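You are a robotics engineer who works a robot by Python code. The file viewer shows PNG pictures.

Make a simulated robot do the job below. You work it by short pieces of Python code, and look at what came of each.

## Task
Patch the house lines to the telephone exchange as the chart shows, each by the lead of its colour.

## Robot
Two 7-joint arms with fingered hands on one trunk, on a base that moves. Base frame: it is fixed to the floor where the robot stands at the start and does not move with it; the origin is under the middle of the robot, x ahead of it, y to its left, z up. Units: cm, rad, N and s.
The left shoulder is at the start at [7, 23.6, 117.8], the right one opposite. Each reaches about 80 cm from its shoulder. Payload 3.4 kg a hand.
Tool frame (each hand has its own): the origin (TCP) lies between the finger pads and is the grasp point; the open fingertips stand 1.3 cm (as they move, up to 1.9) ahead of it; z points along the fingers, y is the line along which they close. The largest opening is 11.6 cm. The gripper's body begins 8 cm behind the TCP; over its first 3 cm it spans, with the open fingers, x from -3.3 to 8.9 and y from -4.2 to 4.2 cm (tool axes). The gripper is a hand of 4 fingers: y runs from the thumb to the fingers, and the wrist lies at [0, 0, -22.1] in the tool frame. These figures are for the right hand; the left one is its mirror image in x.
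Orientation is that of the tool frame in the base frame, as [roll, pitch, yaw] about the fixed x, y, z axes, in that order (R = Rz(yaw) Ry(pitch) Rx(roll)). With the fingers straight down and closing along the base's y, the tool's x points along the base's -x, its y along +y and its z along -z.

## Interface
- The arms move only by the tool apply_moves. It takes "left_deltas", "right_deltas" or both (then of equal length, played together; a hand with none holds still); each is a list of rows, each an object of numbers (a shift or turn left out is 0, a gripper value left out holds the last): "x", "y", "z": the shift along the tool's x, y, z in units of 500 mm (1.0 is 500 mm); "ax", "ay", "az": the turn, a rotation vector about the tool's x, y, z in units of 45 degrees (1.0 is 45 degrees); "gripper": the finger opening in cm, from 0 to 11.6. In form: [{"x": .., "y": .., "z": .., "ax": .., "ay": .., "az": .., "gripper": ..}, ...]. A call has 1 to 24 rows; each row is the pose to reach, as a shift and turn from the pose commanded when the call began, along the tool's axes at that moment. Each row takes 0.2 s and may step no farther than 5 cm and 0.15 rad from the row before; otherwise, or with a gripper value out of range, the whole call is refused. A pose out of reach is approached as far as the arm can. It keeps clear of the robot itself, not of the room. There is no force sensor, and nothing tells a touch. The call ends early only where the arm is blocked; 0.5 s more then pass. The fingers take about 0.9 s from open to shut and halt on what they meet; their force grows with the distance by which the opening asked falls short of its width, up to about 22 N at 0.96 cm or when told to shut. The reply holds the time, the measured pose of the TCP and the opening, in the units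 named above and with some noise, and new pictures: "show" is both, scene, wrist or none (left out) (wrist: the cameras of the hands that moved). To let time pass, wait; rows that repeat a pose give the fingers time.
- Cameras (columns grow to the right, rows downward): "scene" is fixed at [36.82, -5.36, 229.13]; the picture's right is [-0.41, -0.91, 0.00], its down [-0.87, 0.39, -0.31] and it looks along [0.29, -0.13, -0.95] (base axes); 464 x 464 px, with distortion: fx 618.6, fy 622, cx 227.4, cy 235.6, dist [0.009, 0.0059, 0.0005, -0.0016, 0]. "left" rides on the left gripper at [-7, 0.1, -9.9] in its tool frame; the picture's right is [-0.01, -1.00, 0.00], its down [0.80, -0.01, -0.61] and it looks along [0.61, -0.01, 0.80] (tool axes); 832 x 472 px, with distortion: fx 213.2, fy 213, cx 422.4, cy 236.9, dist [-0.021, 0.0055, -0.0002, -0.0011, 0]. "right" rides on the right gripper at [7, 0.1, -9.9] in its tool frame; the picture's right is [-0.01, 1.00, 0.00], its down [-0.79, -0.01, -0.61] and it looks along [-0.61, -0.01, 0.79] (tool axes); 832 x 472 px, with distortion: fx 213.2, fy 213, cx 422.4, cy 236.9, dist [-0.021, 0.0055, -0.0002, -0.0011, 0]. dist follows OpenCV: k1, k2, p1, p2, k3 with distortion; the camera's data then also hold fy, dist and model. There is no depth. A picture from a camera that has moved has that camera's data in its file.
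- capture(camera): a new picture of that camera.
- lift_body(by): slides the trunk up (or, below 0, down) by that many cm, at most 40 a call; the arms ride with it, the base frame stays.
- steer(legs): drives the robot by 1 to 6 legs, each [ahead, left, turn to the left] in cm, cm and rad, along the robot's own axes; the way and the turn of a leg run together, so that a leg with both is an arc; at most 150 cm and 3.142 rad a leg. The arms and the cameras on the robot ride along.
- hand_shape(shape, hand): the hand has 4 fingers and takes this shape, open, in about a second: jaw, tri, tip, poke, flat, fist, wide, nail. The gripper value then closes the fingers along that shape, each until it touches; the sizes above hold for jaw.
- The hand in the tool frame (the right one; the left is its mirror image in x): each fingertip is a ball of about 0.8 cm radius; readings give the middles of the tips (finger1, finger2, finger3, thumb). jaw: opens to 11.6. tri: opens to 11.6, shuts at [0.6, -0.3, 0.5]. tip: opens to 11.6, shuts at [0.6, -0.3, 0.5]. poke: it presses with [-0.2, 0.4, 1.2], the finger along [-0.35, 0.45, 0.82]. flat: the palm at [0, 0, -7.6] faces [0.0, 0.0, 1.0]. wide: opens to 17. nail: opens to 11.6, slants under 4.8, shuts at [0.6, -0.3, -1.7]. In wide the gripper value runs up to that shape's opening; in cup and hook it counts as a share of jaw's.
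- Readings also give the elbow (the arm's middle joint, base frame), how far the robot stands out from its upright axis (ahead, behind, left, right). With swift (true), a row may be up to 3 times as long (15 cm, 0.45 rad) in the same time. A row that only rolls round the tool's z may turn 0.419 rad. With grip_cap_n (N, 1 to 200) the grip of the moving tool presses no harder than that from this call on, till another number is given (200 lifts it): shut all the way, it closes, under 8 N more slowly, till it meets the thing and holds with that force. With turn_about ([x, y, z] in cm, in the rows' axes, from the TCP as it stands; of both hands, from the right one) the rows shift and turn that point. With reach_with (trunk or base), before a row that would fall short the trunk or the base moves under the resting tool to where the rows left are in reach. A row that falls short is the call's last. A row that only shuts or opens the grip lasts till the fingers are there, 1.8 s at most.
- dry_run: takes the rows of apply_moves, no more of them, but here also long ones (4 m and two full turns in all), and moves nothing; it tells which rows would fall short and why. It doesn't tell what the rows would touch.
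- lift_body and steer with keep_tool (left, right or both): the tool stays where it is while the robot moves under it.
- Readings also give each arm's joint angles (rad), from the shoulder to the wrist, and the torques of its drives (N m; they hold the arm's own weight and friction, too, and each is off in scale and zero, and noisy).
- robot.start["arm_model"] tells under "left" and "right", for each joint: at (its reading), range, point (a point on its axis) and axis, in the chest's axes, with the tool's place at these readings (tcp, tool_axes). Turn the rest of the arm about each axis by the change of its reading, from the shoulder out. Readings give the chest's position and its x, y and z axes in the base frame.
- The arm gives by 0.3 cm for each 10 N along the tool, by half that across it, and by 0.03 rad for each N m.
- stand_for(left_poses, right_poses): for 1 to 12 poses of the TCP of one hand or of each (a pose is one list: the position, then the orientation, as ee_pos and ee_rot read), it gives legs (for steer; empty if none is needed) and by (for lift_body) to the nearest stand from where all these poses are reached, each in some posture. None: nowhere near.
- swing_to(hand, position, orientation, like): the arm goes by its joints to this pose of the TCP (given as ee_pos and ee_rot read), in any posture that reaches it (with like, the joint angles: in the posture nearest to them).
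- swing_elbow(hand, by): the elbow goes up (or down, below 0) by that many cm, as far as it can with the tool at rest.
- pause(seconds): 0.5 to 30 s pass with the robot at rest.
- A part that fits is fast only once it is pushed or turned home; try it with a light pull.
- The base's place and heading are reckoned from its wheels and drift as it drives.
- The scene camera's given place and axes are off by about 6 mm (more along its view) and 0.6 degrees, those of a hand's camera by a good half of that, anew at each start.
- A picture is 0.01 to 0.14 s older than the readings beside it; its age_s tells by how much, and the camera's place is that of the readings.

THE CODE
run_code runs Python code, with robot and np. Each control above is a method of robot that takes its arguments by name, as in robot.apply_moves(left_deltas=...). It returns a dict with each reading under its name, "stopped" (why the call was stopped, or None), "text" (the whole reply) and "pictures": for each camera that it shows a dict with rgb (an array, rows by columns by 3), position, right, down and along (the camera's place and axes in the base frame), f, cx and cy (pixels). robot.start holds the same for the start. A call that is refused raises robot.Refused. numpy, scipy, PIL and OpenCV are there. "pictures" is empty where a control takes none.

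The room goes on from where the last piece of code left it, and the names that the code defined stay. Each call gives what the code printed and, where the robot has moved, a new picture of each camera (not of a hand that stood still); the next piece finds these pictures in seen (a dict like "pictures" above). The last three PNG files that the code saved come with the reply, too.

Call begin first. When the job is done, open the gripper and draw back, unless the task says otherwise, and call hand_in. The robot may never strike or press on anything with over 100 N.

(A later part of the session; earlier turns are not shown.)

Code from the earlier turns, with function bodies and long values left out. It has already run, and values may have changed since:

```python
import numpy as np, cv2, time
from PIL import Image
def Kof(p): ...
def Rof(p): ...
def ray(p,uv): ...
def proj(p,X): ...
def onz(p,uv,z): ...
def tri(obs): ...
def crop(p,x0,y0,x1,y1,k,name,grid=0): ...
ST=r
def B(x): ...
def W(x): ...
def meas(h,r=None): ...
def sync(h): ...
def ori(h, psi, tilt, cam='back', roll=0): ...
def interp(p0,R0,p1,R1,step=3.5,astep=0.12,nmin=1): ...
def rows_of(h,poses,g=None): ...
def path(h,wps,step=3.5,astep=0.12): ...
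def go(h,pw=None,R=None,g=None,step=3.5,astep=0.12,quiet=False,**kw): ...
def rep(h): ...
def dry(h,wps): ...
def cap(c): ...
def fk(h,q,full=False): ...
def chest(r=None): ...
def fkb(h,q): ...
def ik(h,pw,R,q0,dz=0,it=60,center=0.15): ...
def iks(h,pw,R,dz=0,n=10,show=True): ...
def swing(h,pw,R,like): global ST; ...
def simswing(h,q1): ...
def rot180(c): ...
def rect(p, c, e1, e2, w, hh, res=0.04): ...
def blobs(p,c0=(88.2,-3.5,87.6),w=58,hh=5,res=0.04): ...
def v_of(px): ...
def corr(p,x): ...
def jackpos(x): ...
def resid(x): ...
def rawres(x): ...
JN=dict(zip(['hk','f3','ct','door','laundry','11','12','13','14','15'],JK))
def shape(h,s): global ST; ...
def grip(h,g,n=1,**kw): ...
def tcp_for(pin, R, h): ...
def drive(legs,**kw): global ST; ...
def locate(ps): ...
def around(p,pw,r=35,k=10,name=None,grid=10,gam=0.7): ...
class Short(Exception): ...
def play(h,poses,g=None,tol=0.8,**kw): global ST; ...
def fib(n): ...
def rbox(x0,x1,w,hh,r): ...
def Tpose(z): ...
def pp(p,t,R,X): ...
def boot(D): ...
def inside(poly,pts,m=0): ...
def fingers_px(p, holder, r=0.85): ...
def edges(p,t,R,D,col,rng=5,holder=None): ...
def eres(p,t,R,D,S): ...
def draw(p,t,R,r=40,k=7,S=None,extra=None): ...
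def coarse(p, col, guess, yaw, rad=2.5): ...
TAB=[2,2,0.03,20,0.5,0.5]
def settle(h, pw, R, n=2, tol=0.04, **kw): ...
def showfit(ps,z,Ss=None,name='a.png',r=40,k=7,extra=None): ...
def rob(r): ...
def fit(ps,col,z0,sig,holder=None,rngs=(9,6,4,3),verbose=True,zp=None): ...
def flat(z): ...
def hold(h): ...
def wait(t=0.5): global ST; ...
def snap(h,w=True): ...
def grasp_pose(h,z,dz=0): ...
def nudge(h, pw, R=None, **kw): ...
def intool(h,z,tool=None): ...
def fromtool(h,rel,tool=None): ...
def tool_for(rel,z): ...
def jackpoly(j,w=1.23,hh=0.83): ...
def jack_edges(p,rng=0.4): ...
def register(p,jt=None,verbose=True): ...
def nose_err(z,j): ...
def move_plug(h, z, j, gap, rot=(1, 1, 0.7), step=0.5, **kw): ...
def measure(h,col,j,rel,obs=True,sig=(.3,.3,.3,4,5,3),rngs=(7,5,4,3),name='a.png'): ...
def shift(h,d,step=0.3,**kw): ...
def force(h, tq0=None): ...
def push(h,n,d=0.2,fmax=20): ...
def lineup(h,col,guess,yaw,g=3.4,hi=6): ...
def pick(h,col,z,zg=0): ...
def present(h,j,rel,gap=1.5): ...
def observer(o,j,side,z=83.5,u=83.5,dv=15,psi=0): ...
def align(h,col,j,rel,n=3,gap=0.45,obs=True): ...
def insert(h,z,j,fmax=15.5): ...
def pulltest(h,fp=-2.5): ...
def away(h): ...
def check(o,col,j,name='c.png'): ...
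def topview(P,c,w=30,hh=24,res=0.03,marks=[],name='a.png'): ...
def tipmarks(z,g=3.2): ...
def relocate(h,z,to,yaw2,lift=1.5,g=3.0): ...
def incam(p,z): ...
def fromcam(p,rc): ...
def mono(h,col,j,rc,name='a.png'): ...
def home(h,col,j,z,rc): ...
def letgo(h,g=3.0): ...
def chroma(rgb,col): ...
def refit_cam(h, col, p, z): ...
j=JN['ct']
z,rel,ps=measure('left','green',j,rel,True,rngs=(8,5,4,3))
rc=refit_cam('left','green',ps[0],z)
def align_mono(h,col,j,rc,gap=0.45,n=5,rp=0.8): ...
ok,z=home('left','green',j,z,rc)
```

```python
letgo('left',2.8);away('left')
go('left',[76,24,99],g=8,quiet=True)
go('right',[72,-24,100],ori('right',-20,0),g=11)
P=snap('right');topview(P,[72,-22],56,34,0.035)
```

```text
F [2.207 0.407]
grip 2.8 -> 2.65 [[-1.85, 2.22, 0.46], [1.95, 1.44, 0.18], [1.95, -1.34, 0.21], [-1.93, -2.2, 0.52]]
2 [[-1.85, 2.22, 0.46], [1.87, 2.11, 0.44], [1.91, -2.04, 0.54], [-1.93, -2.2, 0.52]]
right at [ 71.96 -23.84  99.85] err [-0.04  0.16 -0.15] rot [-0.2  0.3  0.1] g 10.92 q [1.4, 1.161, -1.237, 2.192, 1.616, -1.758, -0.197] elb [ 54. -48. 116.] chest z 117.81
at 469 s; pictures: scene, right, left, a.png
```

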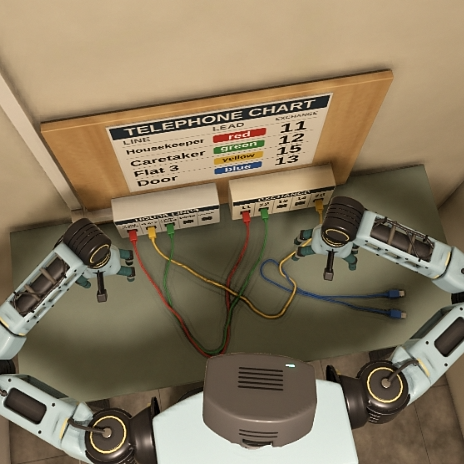

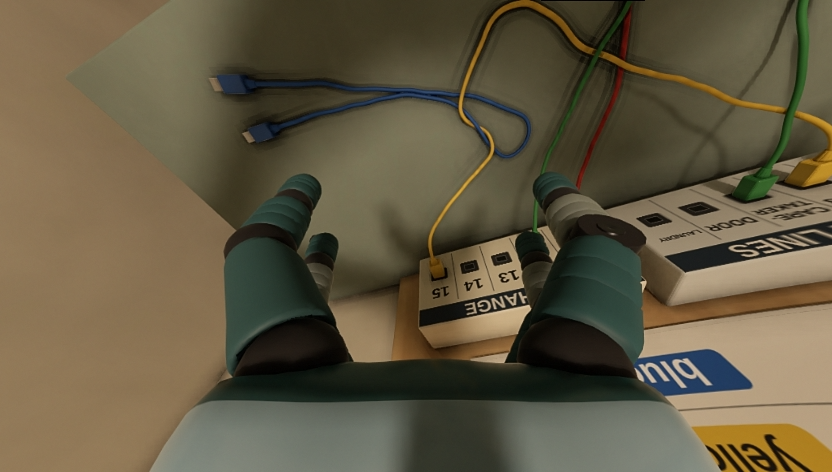

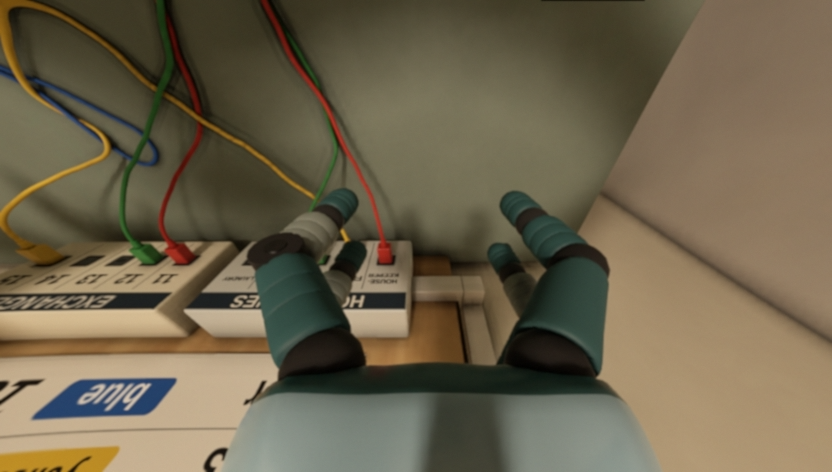

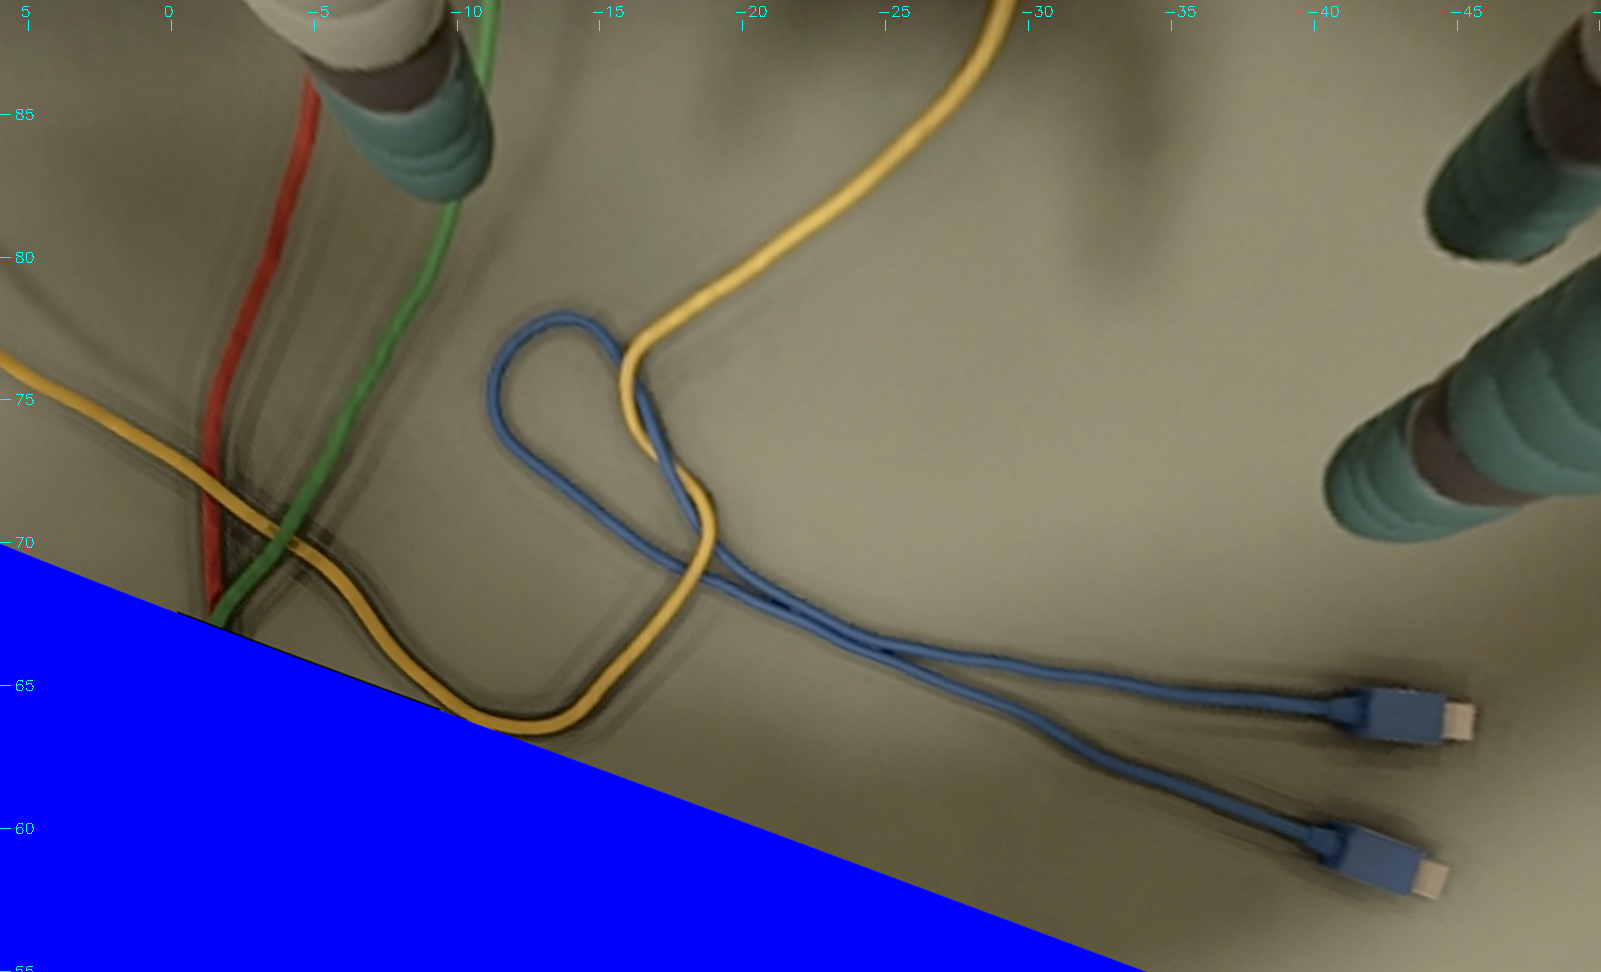

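```python
PIN=1.75
go('right',[66,-36,93],ori('right',-70,0),quiet=True)
z=lineup('right','blue',[63.9,-43.1],-95)
```

```text
right at [ 63.86 -40.63  87.41] err [-0.25  0.13 -0.02] rot [-0.3  0.2 -0.2] g 5.28 q [1.086, 1.819, -1.44, 2.262, 1.435, -1.239, 0.565] elb [ 37. -51. 120.] chest z 117.74
coarse [ 63.86 -43.73  80.72 -95.     0.     0.  ]
fit [ 63.84 -43.66  80.72 -95.97  -0.01  -0.02] sd [0.02 0.02 0.03 0.55 0.5  0.49] n [48] med px 0.06
fit [ 63.84 -43.66  80.72 -95.98  -0.01  -0.02] sd [0.02 0.02 0.03 0.55 0.5  0.49] n [48] med px 0.06
right at [ 63.99 -39.88  83.46] err [-0.23  0.15 -0.17] rot [-0.3  0.1  0. ] g 3.19 q [1.019, 1.744, -1.499, 2.224, 1.34, -1.145, 0.641] elb [ 39. -51. 119.] chest z 117.74
fit [ 63.74 -43.78  80.7  -95.48   0.09   0.03] sd [0.01 0.03 0.03 0.43 0.49 0.46] n [59] med px 0.11
at 475 s; pictures: scene, right, a.png
```

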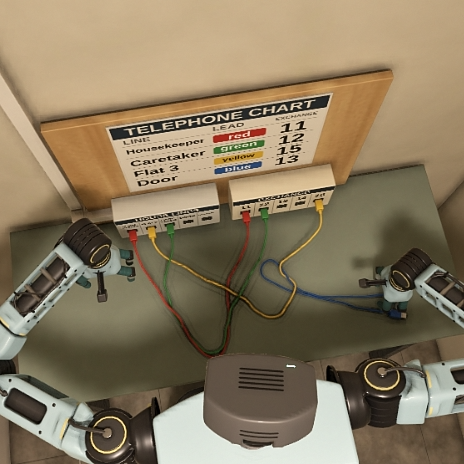

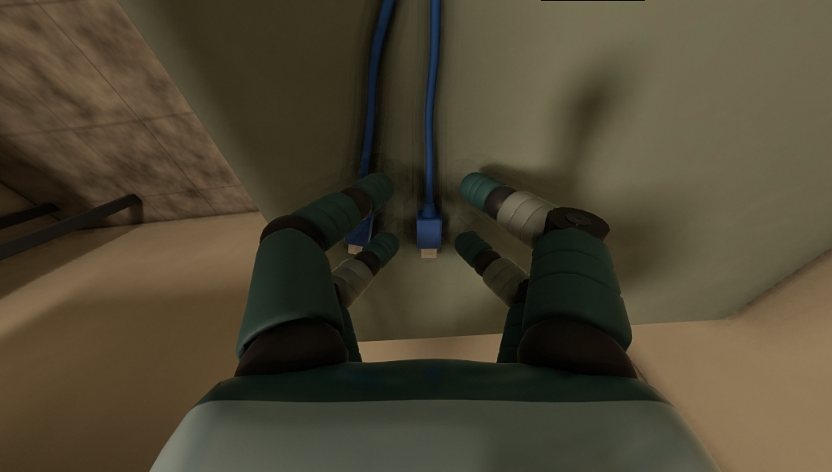

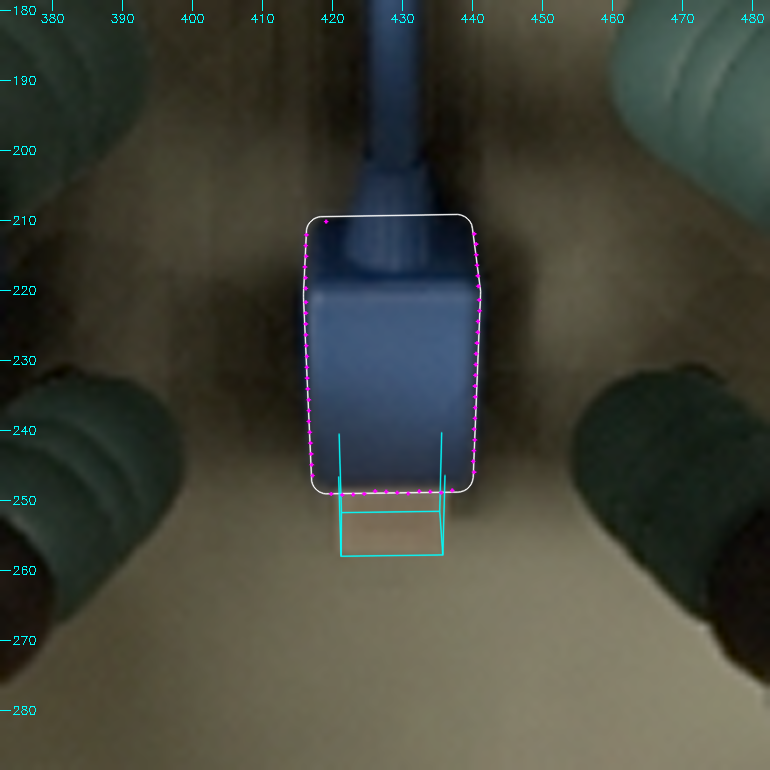

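```python
rel=pick('right','blue',z)
j=JN['door']
go('right',[66,-38,90],step=2,quiet=True)
go('right',[76,-28,95],ori('right',-35,0),step=2,astep=0.08,quiet=True)
go('right',[77,-12,95],ori('right',0,0),step=1.5,astep=0.08,quiet=True);print(force('right'))
Image.fromarray(cv2.resize(cap('scene')['rgb'],None,fx=2,fy=2,interpolation=cv2.INTER_CUBIC)).save('a.png')
go('right',[76,3,92],step=1.2);print(force('right'))
```

```text
fit [ 63.96 -43.83  80.7  -95.44   0.14   0.02] sd [0.01 0.03 0.03 0.41 0.49 0.46] n [62] med px 0.15
nudged, off by [-0.09  0.02 -0.1 ]
tq [4.5, 4.97, 4.97, 0.86, -0.09, 0.08, -0.1]
grip 2.2 -> 2.14 [[1.91, 1.88, 0.46], [-1.9, 1.84, 0.47], [-1.91, -1.86, 0.5], [1.86, -1.81, 0.56]]
grip 0.9 -> 1.13 [[1.89, 0.79, 0.21], [-1.88, 1.43, 0.35], [-1.89, -1.35, 0.45], [1.79, -0.72, 0.17]]
fit [ 64.   -43.86  80.72 -94.85  -0.    -0.05] sd [0.02 0.03 0.03 0.65 0.5  0.49] n [33] med px 0.08
[-3.723  0.156  0.595]
[[1.86, 1.15, 0.53], [-1.89, 1.49, 0.64], [-1.89, -1.53, 0.47], [1.8, -1.27, 0.5]]
fit [ 63.87 -43.75  83.75 -95.06   0.76   0.31] sd [0.03 0.05 0.04 0.82 2.39 1.34] n [38] med px 0.16
[-3.566  0.107  0.615]
[0.367 0.438]
right at [76.13  3.01 91.76] err [ 0.13  0.01 -0.24] rot [-0.2  0.1  0. ] g 0.85 q [1.325, 0.187, -1.417, 1.588, 1.328, -1.679, -0.202] elb [ 67. -26. 111.] chest z 117.8
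[0.295 0.309]
at 494 s; pictures: scene, right, b.png, a.png
```

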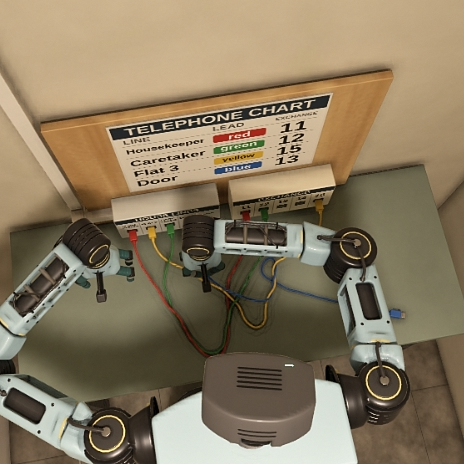

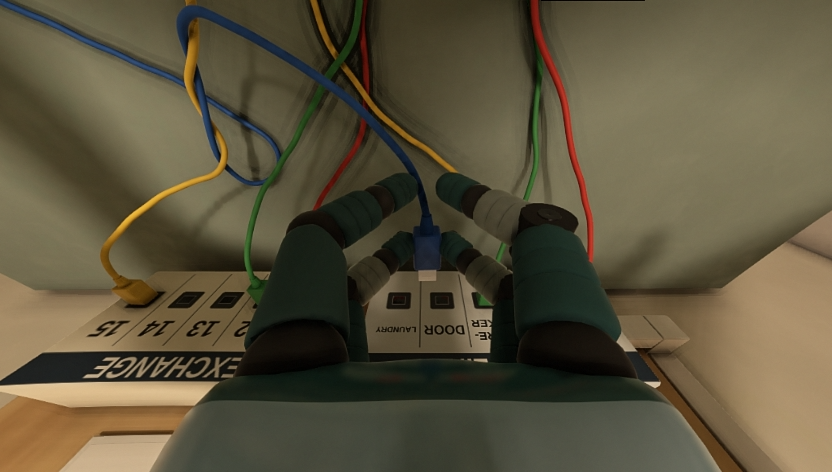

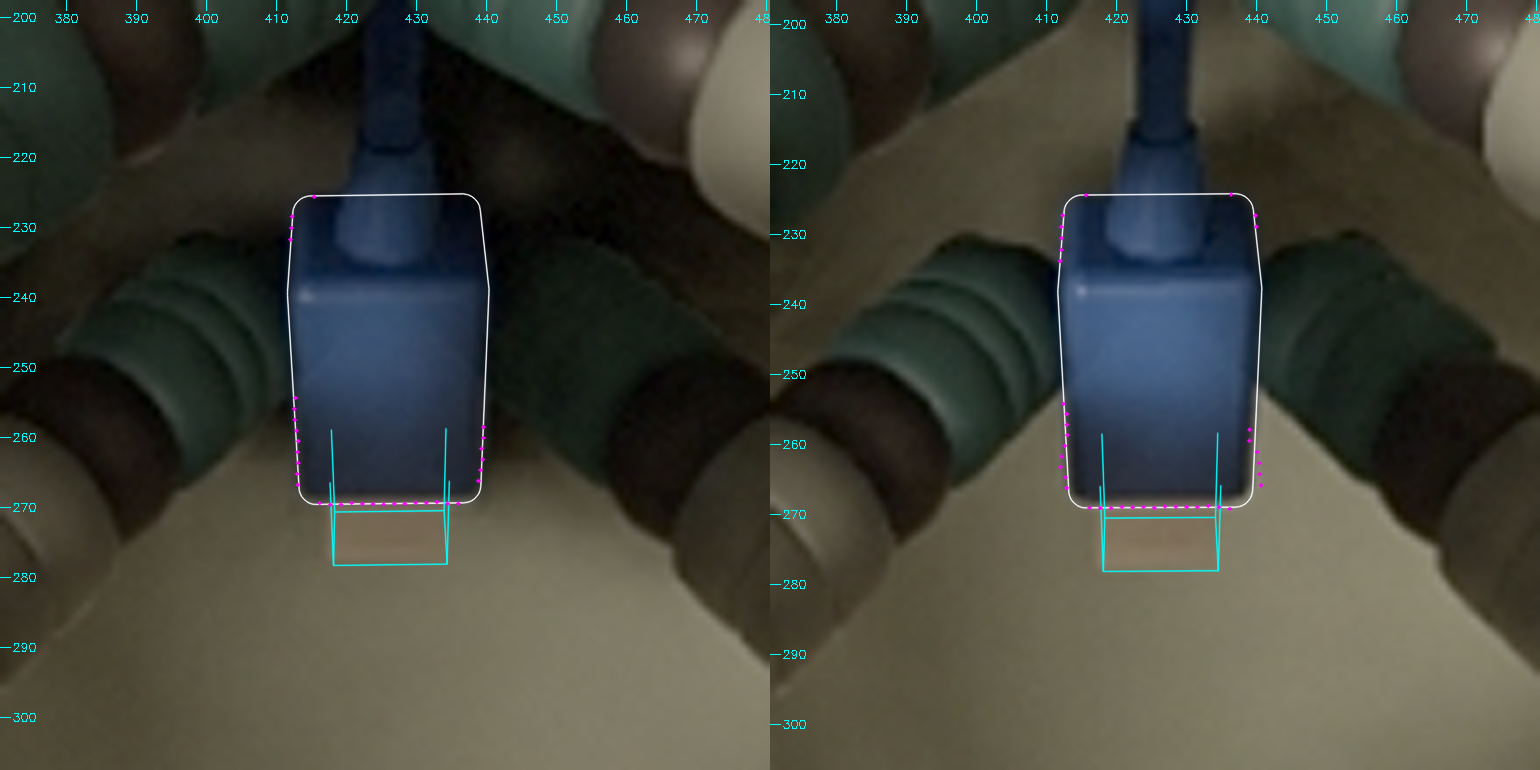

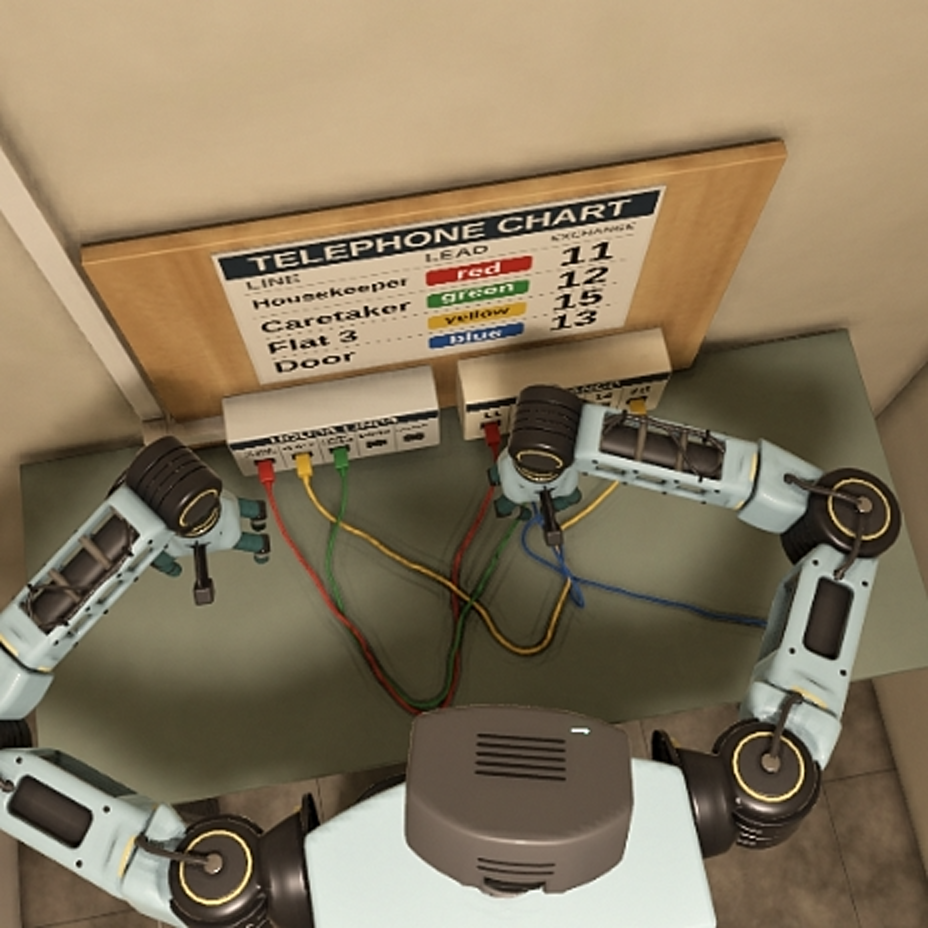

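```python
go('right',[79,4.6,94],step=1.0);print(force('right'))
go('left',[78,21,97],ori('left',0,0),g=2,quiet=True);go('left',[80,19.3,89.7],step=2)
z,rel,ps=measure('right','blue',j,rel,True,rngs=(8,5,4,3));print(incam(ps[0],z)[0])
```

```text
right at [78.91  4.68 93.86] err [-0.09  0.08 -0.14] rot [-0.2  0.2  0. ] g 0.86 q [1.391, 0.098, -1.41, 1.41, 1.37, -1.682, -0.286] elb [ 68. -24. 113.] chest z 117.8
[0.569 0.493]
left at [80.12 18.98 89.6 ] err [ 0.12 -0.32 -0.1 ] rot [0.  0.2 0.1] g 2.05 q [1.213, 0.838, -1.325, 1.81, 1.335, -1.604, -0.63] elb [ 60.  42. 112.] chest z 118.14
reg right [-0.11 -0.02 -0.05] [ 0.13 -0.07  0.09] 0.27 n 58 jacks [1, 2, 4, 6, 7, 8, 9] med 0.04
reg left [-0.07  0.03 -0.04] [ 0.06 -0.02  0.09] 0.12 n 40 jacks [1, 3, 4] med 0.05
fit [82.4   4.51 93.38  1.27  9.12 -0.42] sd [0.01 0.02 0.02 0.6  0.64 0.96] n [34, 24] med px 0.22
NOSE-JACK [-5.15 -0.12  6.12] in tool [-3.46 -0.15  0.49] tcp [78.94  4.65 93.88] cmd [79.   4.6 94. ] tq [14.13, -0.18, 6.09, 1.1, -0.05, 0.09, -0.11]
[ 0.292  1.848 14.203]
at 500 s; pictures: scene, right, left, a.png
```

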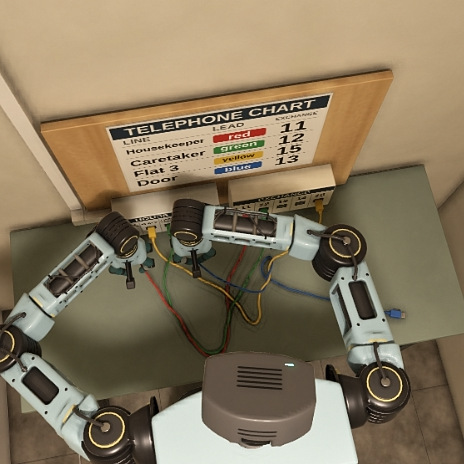

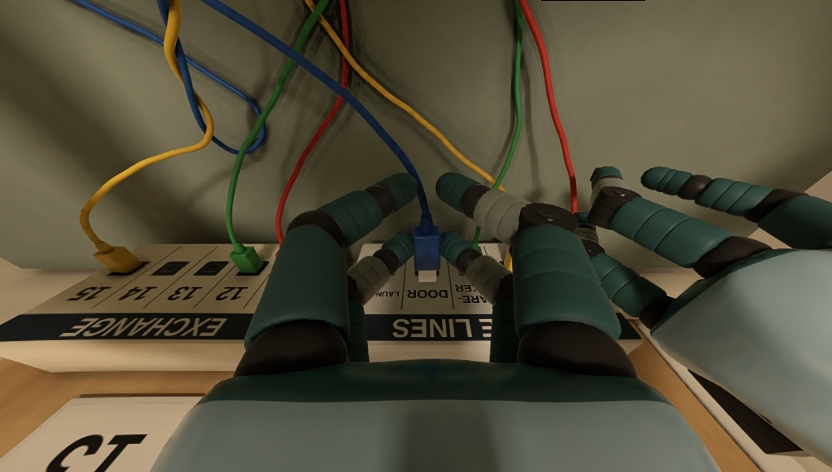

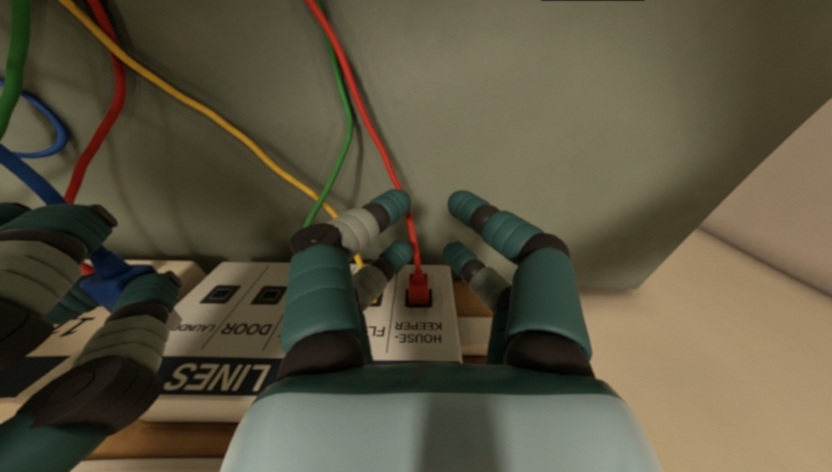

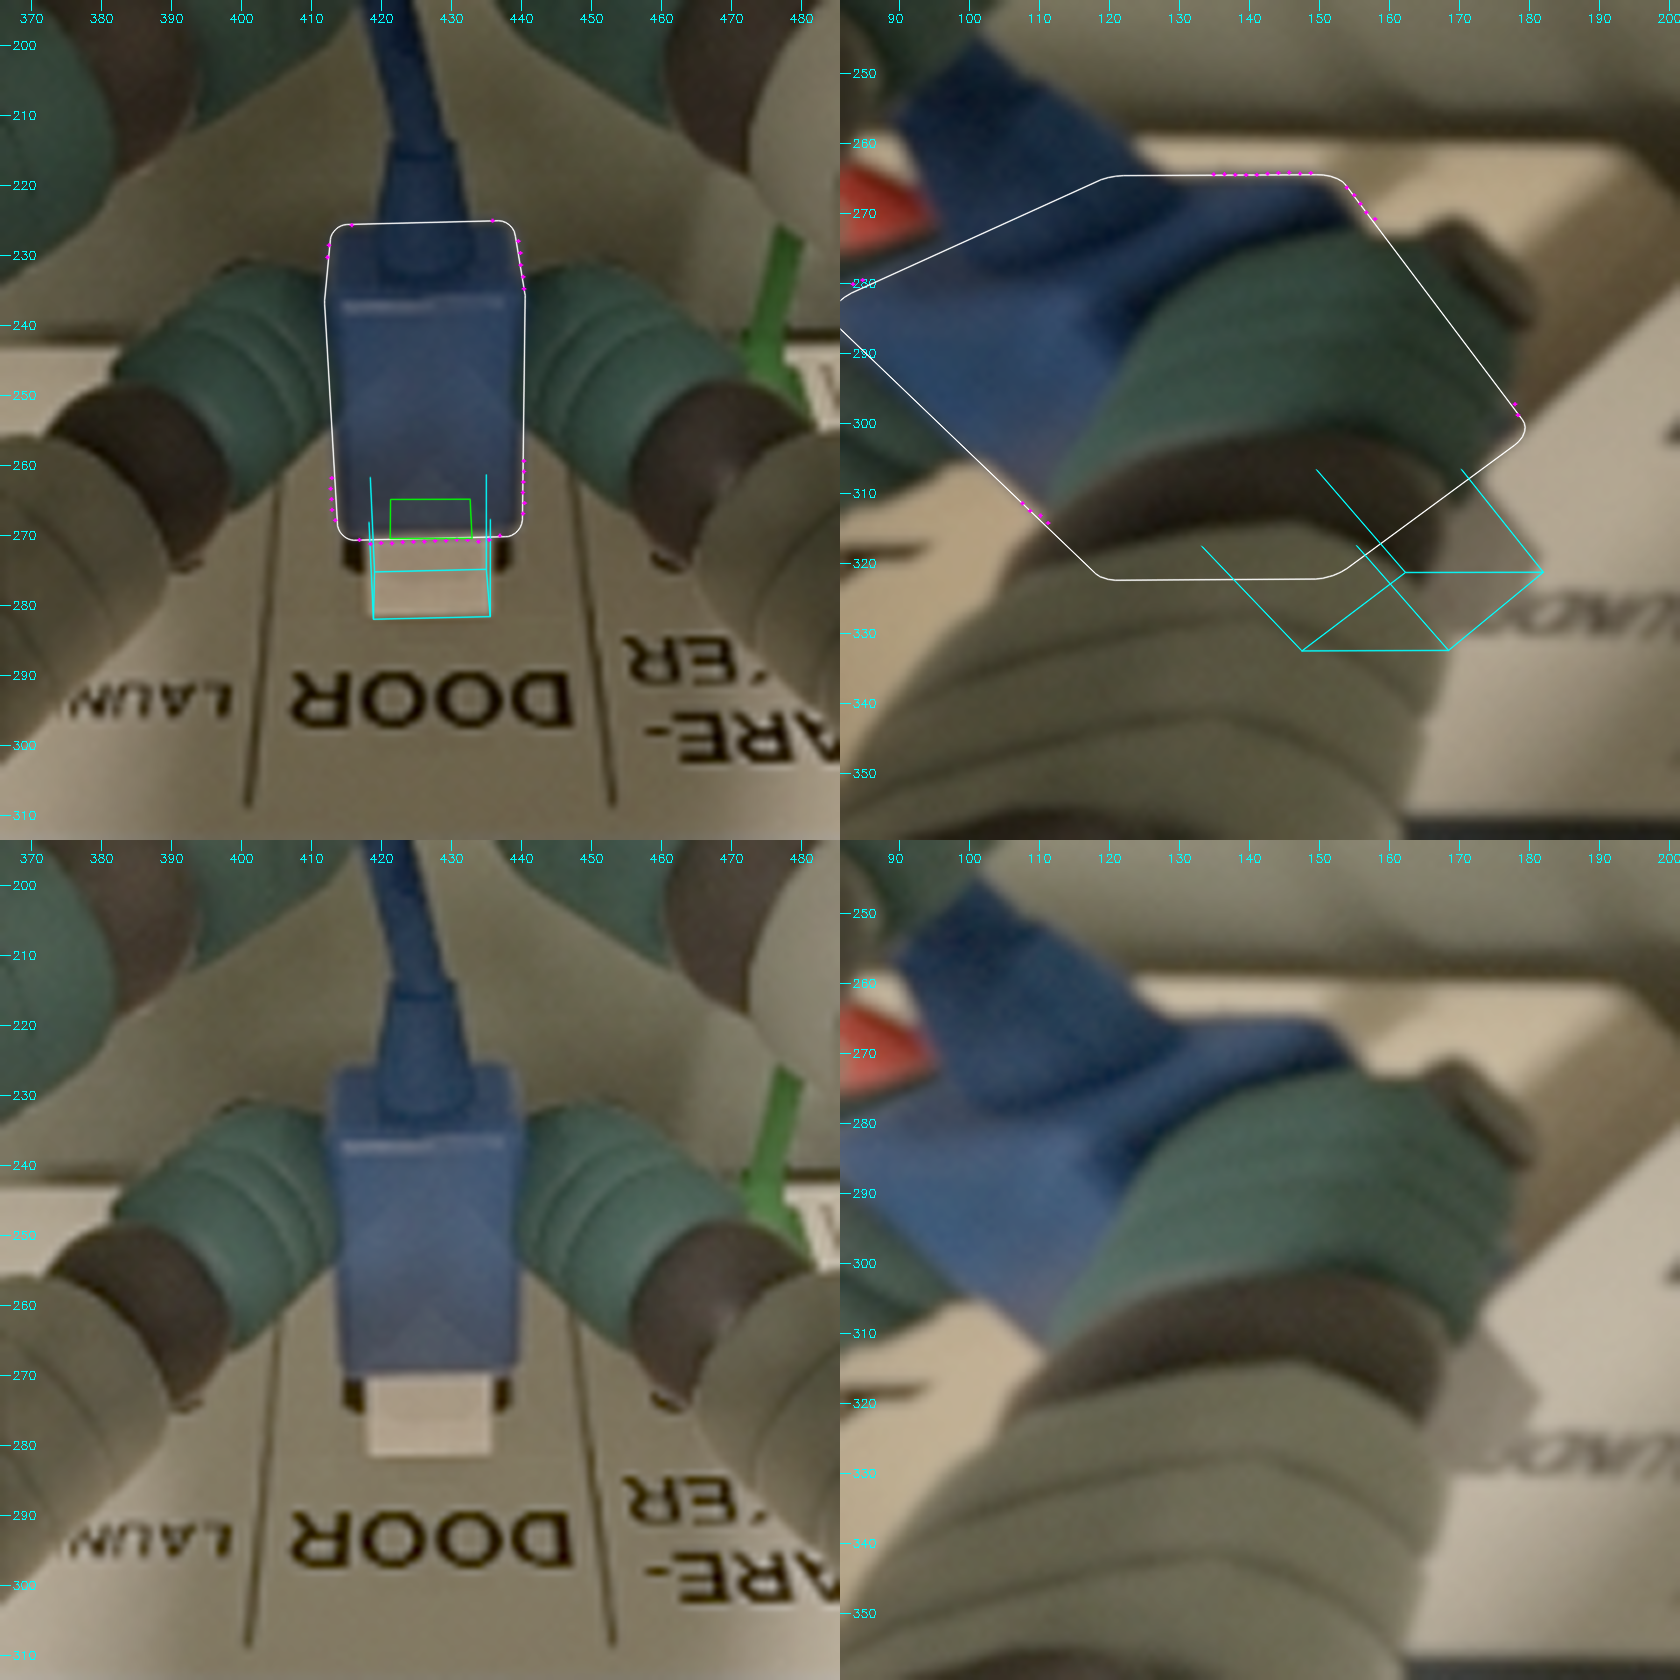

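```python
go('left',[76,24,96],step=2,quiet=True)
go('right',[80,9.5,92],step=1.2,quiet=True);print(force('right'))
go('right',[81,2,90],step=1.5,quiet=True);go('right',[81.3,1.5,84],step=1.2)
P=snap('right');zz=fromtool('right',rel);t,R=Tpose(zz)
topview(P,[80,2],26,18,0.03,marks=[W(meas('right')[0]+meas('right')[1]@np.array(x)) for x in ST['right_fingertips']])
```

```text
[0.585 0.558]
right at [81.27  1.61 83.9 ] err [-0.03  0.11 -0.1 ] rot [-0.3  0.1  0.1] g 0.85 q [1.239, 0.148, -1.51, 1.302, 1.25, -1.496, -0.415] elb [ 66. -25. 110.] chest z 118.2
at 509 s; pictures: scene, right, left, a.png
```

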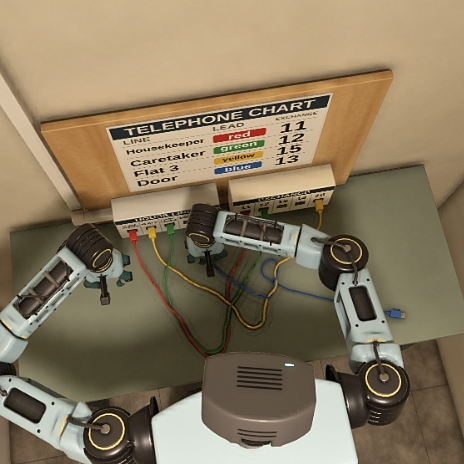

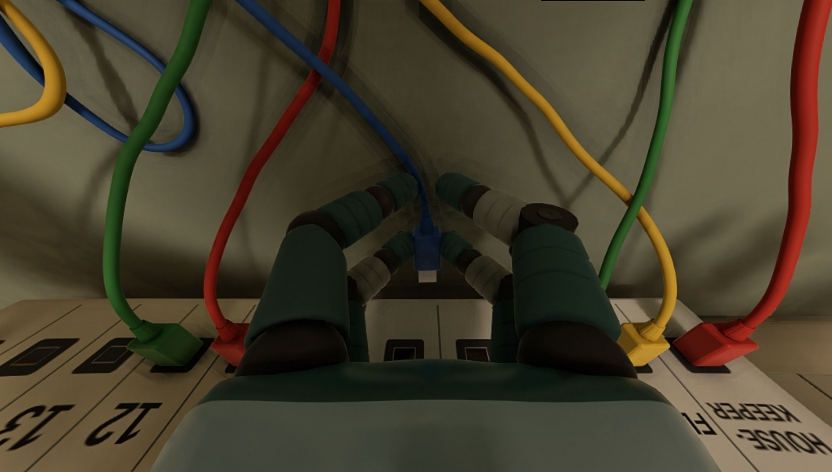

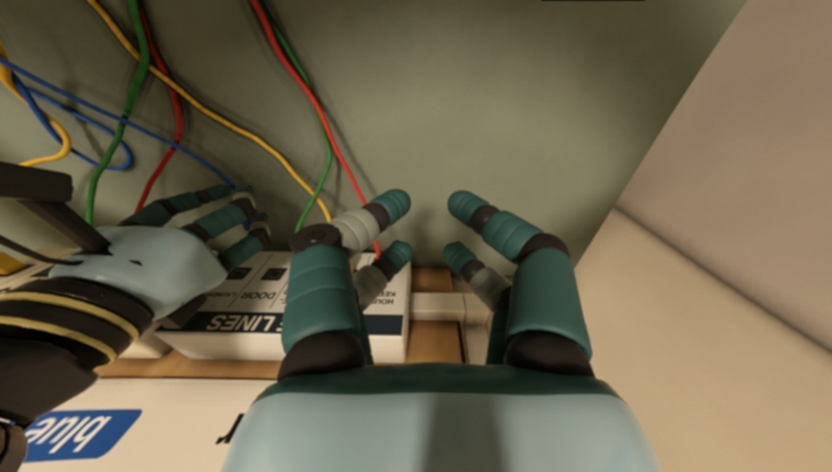

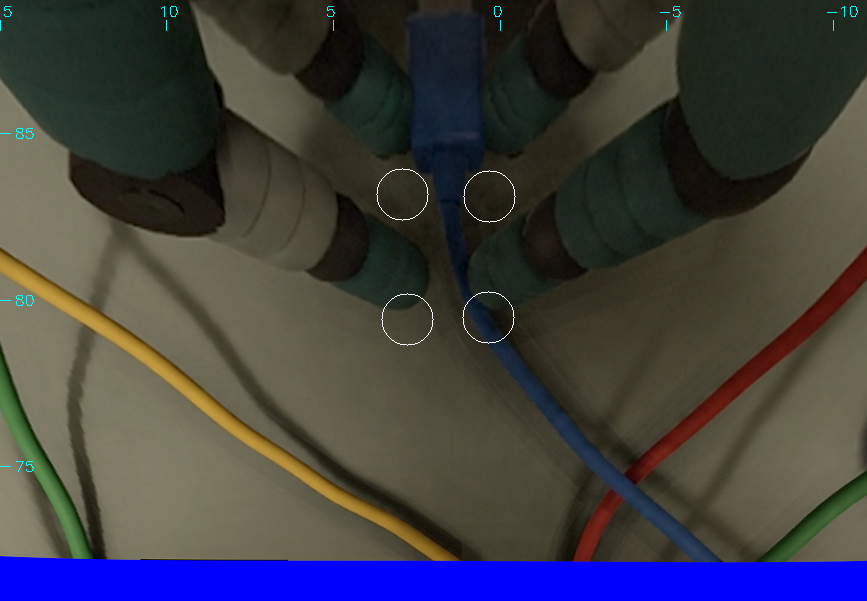

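```python
Rt=ori('right',32,0);pw=tcp_for([82,3,84],Rt,'right');pw[2]=84
go('right',pw,Rt,astep=0.08,quiet=True)
pw[2]=82.2;go('right',pw,step=0.8,quiet=True);ims=[]
for zt in(81.8,81.55,81.38):
    pw[2]=zt;go('right',pw,step=0.3,quiet=True);P=snap('right',False)
    print(W(meas('right')[0]).round(2),ST['right_joint torques'],ST['right_fingertips'])
    ims.append(crop({'rgb':((P['rgb']/255.)**0.55*255).astype(np.uint8)},385,165,470,290,6,None,10))
Image.fromarray(np.hstack(ims)).save('a.png')
```

```text
[80.27  1.96 81.7 ] [13.56, -1.06, 5.55, 1.23, -0.1, 0.13, -0.14] [[1.86, 1.15, 0.53], [-1.91, 1.29, 0.48], [-1.85, -1.32, 0.46], [1.8, -1.27, 0.5]]
[80.13  2.11 81.51] [12.89, -0.73, 5.0, 1.27, -0.1, 0.1, -0.14] [[1.86, 1.15, 0.53], [-1.91, 1.29, 0.48], [-1.85, -1.32, 0.46], [1.8, -1.27, 0.5]]
[80.3   1.95 81.45] [12.02, 0.11, 4.05, 0.75, 0.0, -0.25, -0.12] [[1.86, 1.15, 0.53], [-1.91, 1.29, 0.48], [-1.85, -1.32, 0.46], [1.8, -1.27, 0.5]]
at 514 s; pictures: scene, right, a.png
```

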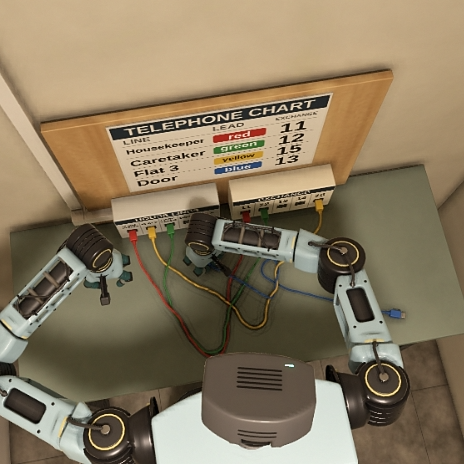

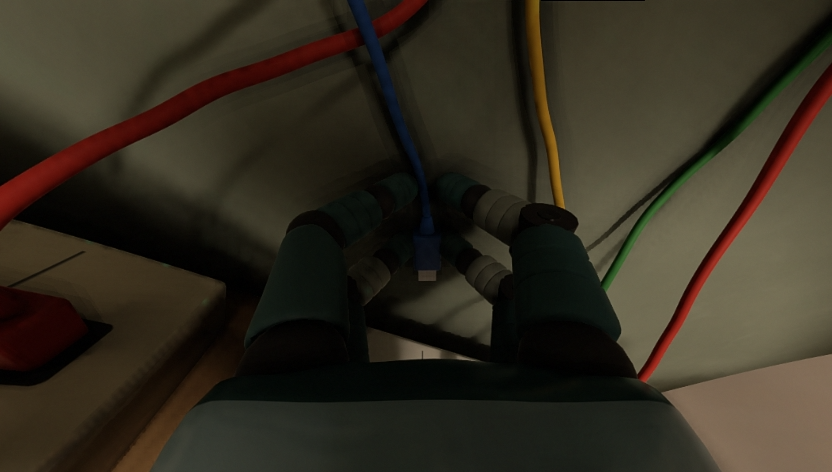

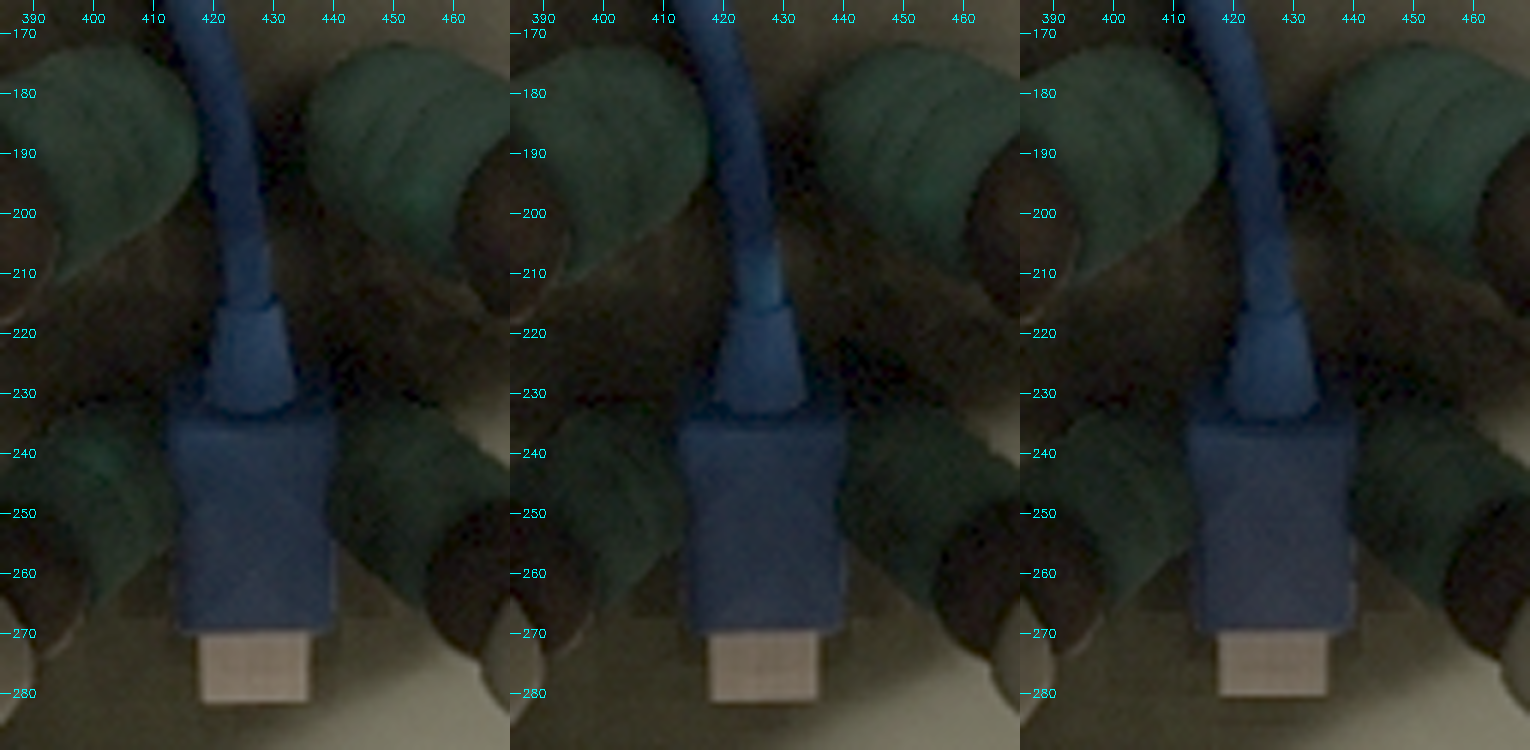

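```python
grip('right',3.4,2)
for k in range(4):
    wait(0.5)
    if np.abs(np.array(ST['right_fingertips'])[:,1]).min()>2.2: break
print(ST['right_fingertips'])
zz=flat(fromtool('right',rel));shift('right',[0,0,1.0],0.5)
P=snap('right');z,S=fit([P],'blue',zz,TAB,hold('right'),rngs=(8,5,4,3));z,S=fit([P],'blue',flat(z),TAB,hold('right'),rngs=(4,3));showfit([P],z,S,'a.png',r=65,k=7)
```

```text
grip 3.4 -> 3.07 [[1.89, 2.63, 0.54], [-1.88, 1.46, 0.17], [-1.91, -1.46, 0.21], [1.79, -2.48, 0.46]]
[[1.89, 2.63, 0.54], [-1.88, 2.47, 0.44], [-1.87, -2.48, 0.55], [1.79, -2.48, 0.46]]
fit [83.28  3.72 80.72 33.2   0.    0.  ] sd [ 2.    2.    0.03 20.    0.5   0.5 ] n [0] med px 0.00
fit [83.28  3.72 80.72 33.2   0.    0.  ] sd [ 2.    2.    0.03 20.    0.5   0.5 ] n [0] med px 0.00
at 518 s; pictures: scene, right, a.png
```

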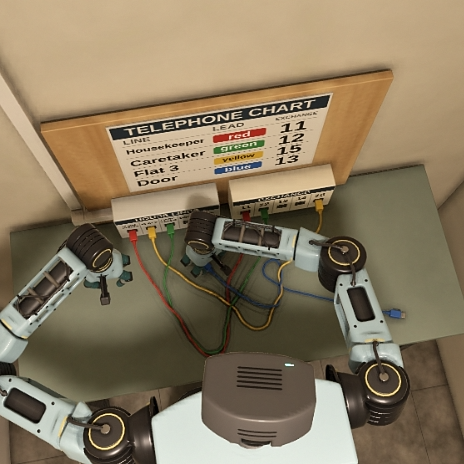

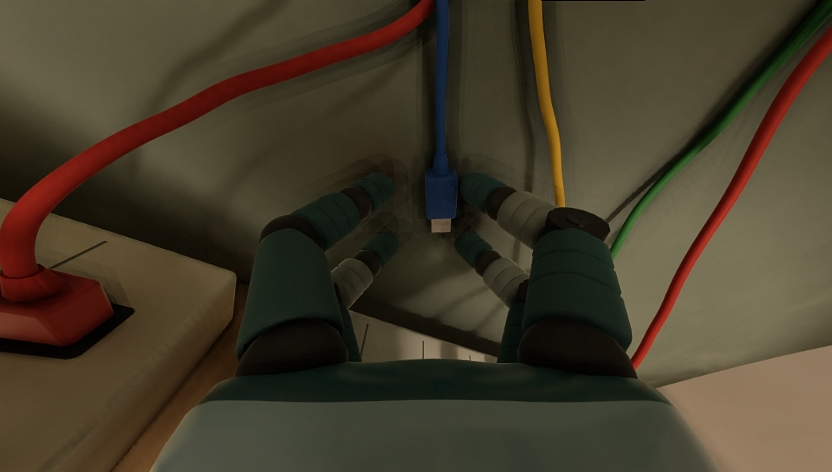

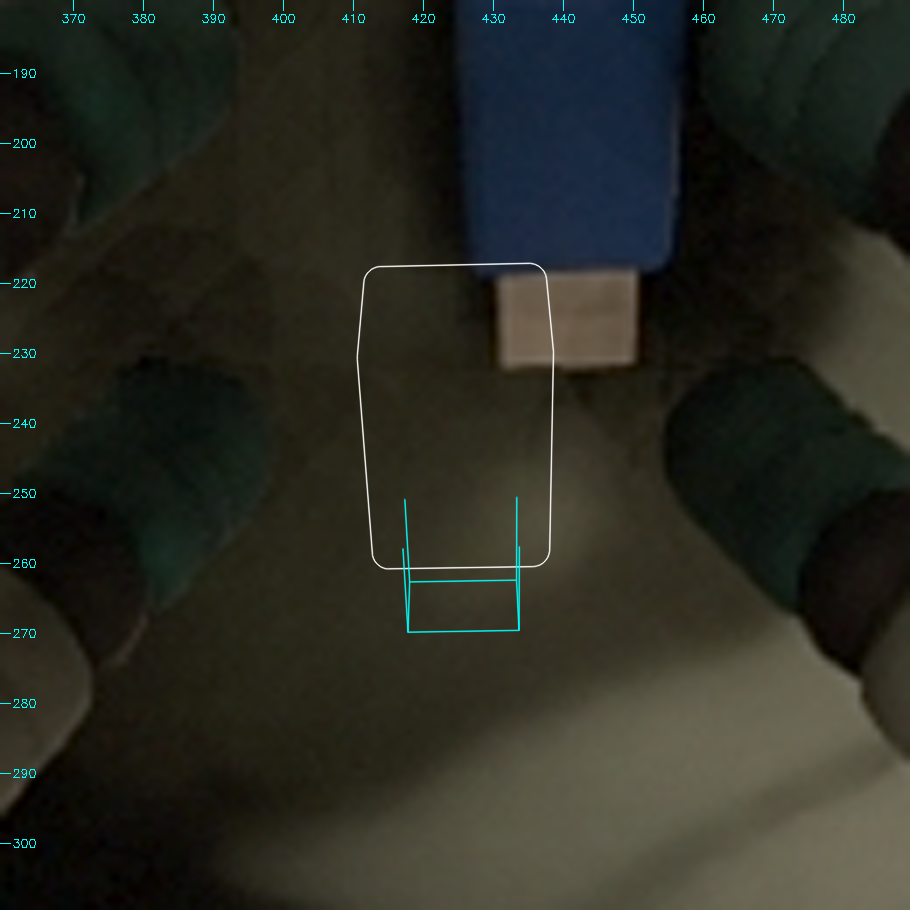

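```python
shift('right',[0,0,1.5],0.7);shift('right',[-2.5,-0.5,0],1);wait(1)
P=snap('right');z=coarse(P,'blue',[79,2],32);print(z)
z,S=fit([P],'blue',z,TAB,hold('right'),rngs=(8,5,4,3));z,S=fit([P],'blue',flat(z),TAB,hold('right'),rngs=(4,3));showfit([P],z,S,'b.png',r=65,k=6)
topview(P,[77,1],22,16,0.025,marks=tipmarks(z,3.0))
```

```text
[80.101  2.756 80.72  32.     0.     0.   ]
fit [80.16  2.82 80.72 34.47 -0.    0.04] sd [0.02 0.02 0.03 0.4  0.49 0.46] n [62] med px 0.06
fit [80.16  2.82 80.72 34.49 -0.01  0.04] sd [0.02 0.02 0.03 0.4  0.49 0.46] n [62] med px 0.05
at 522 s; pictures: scene, right, b.png, a.png
```

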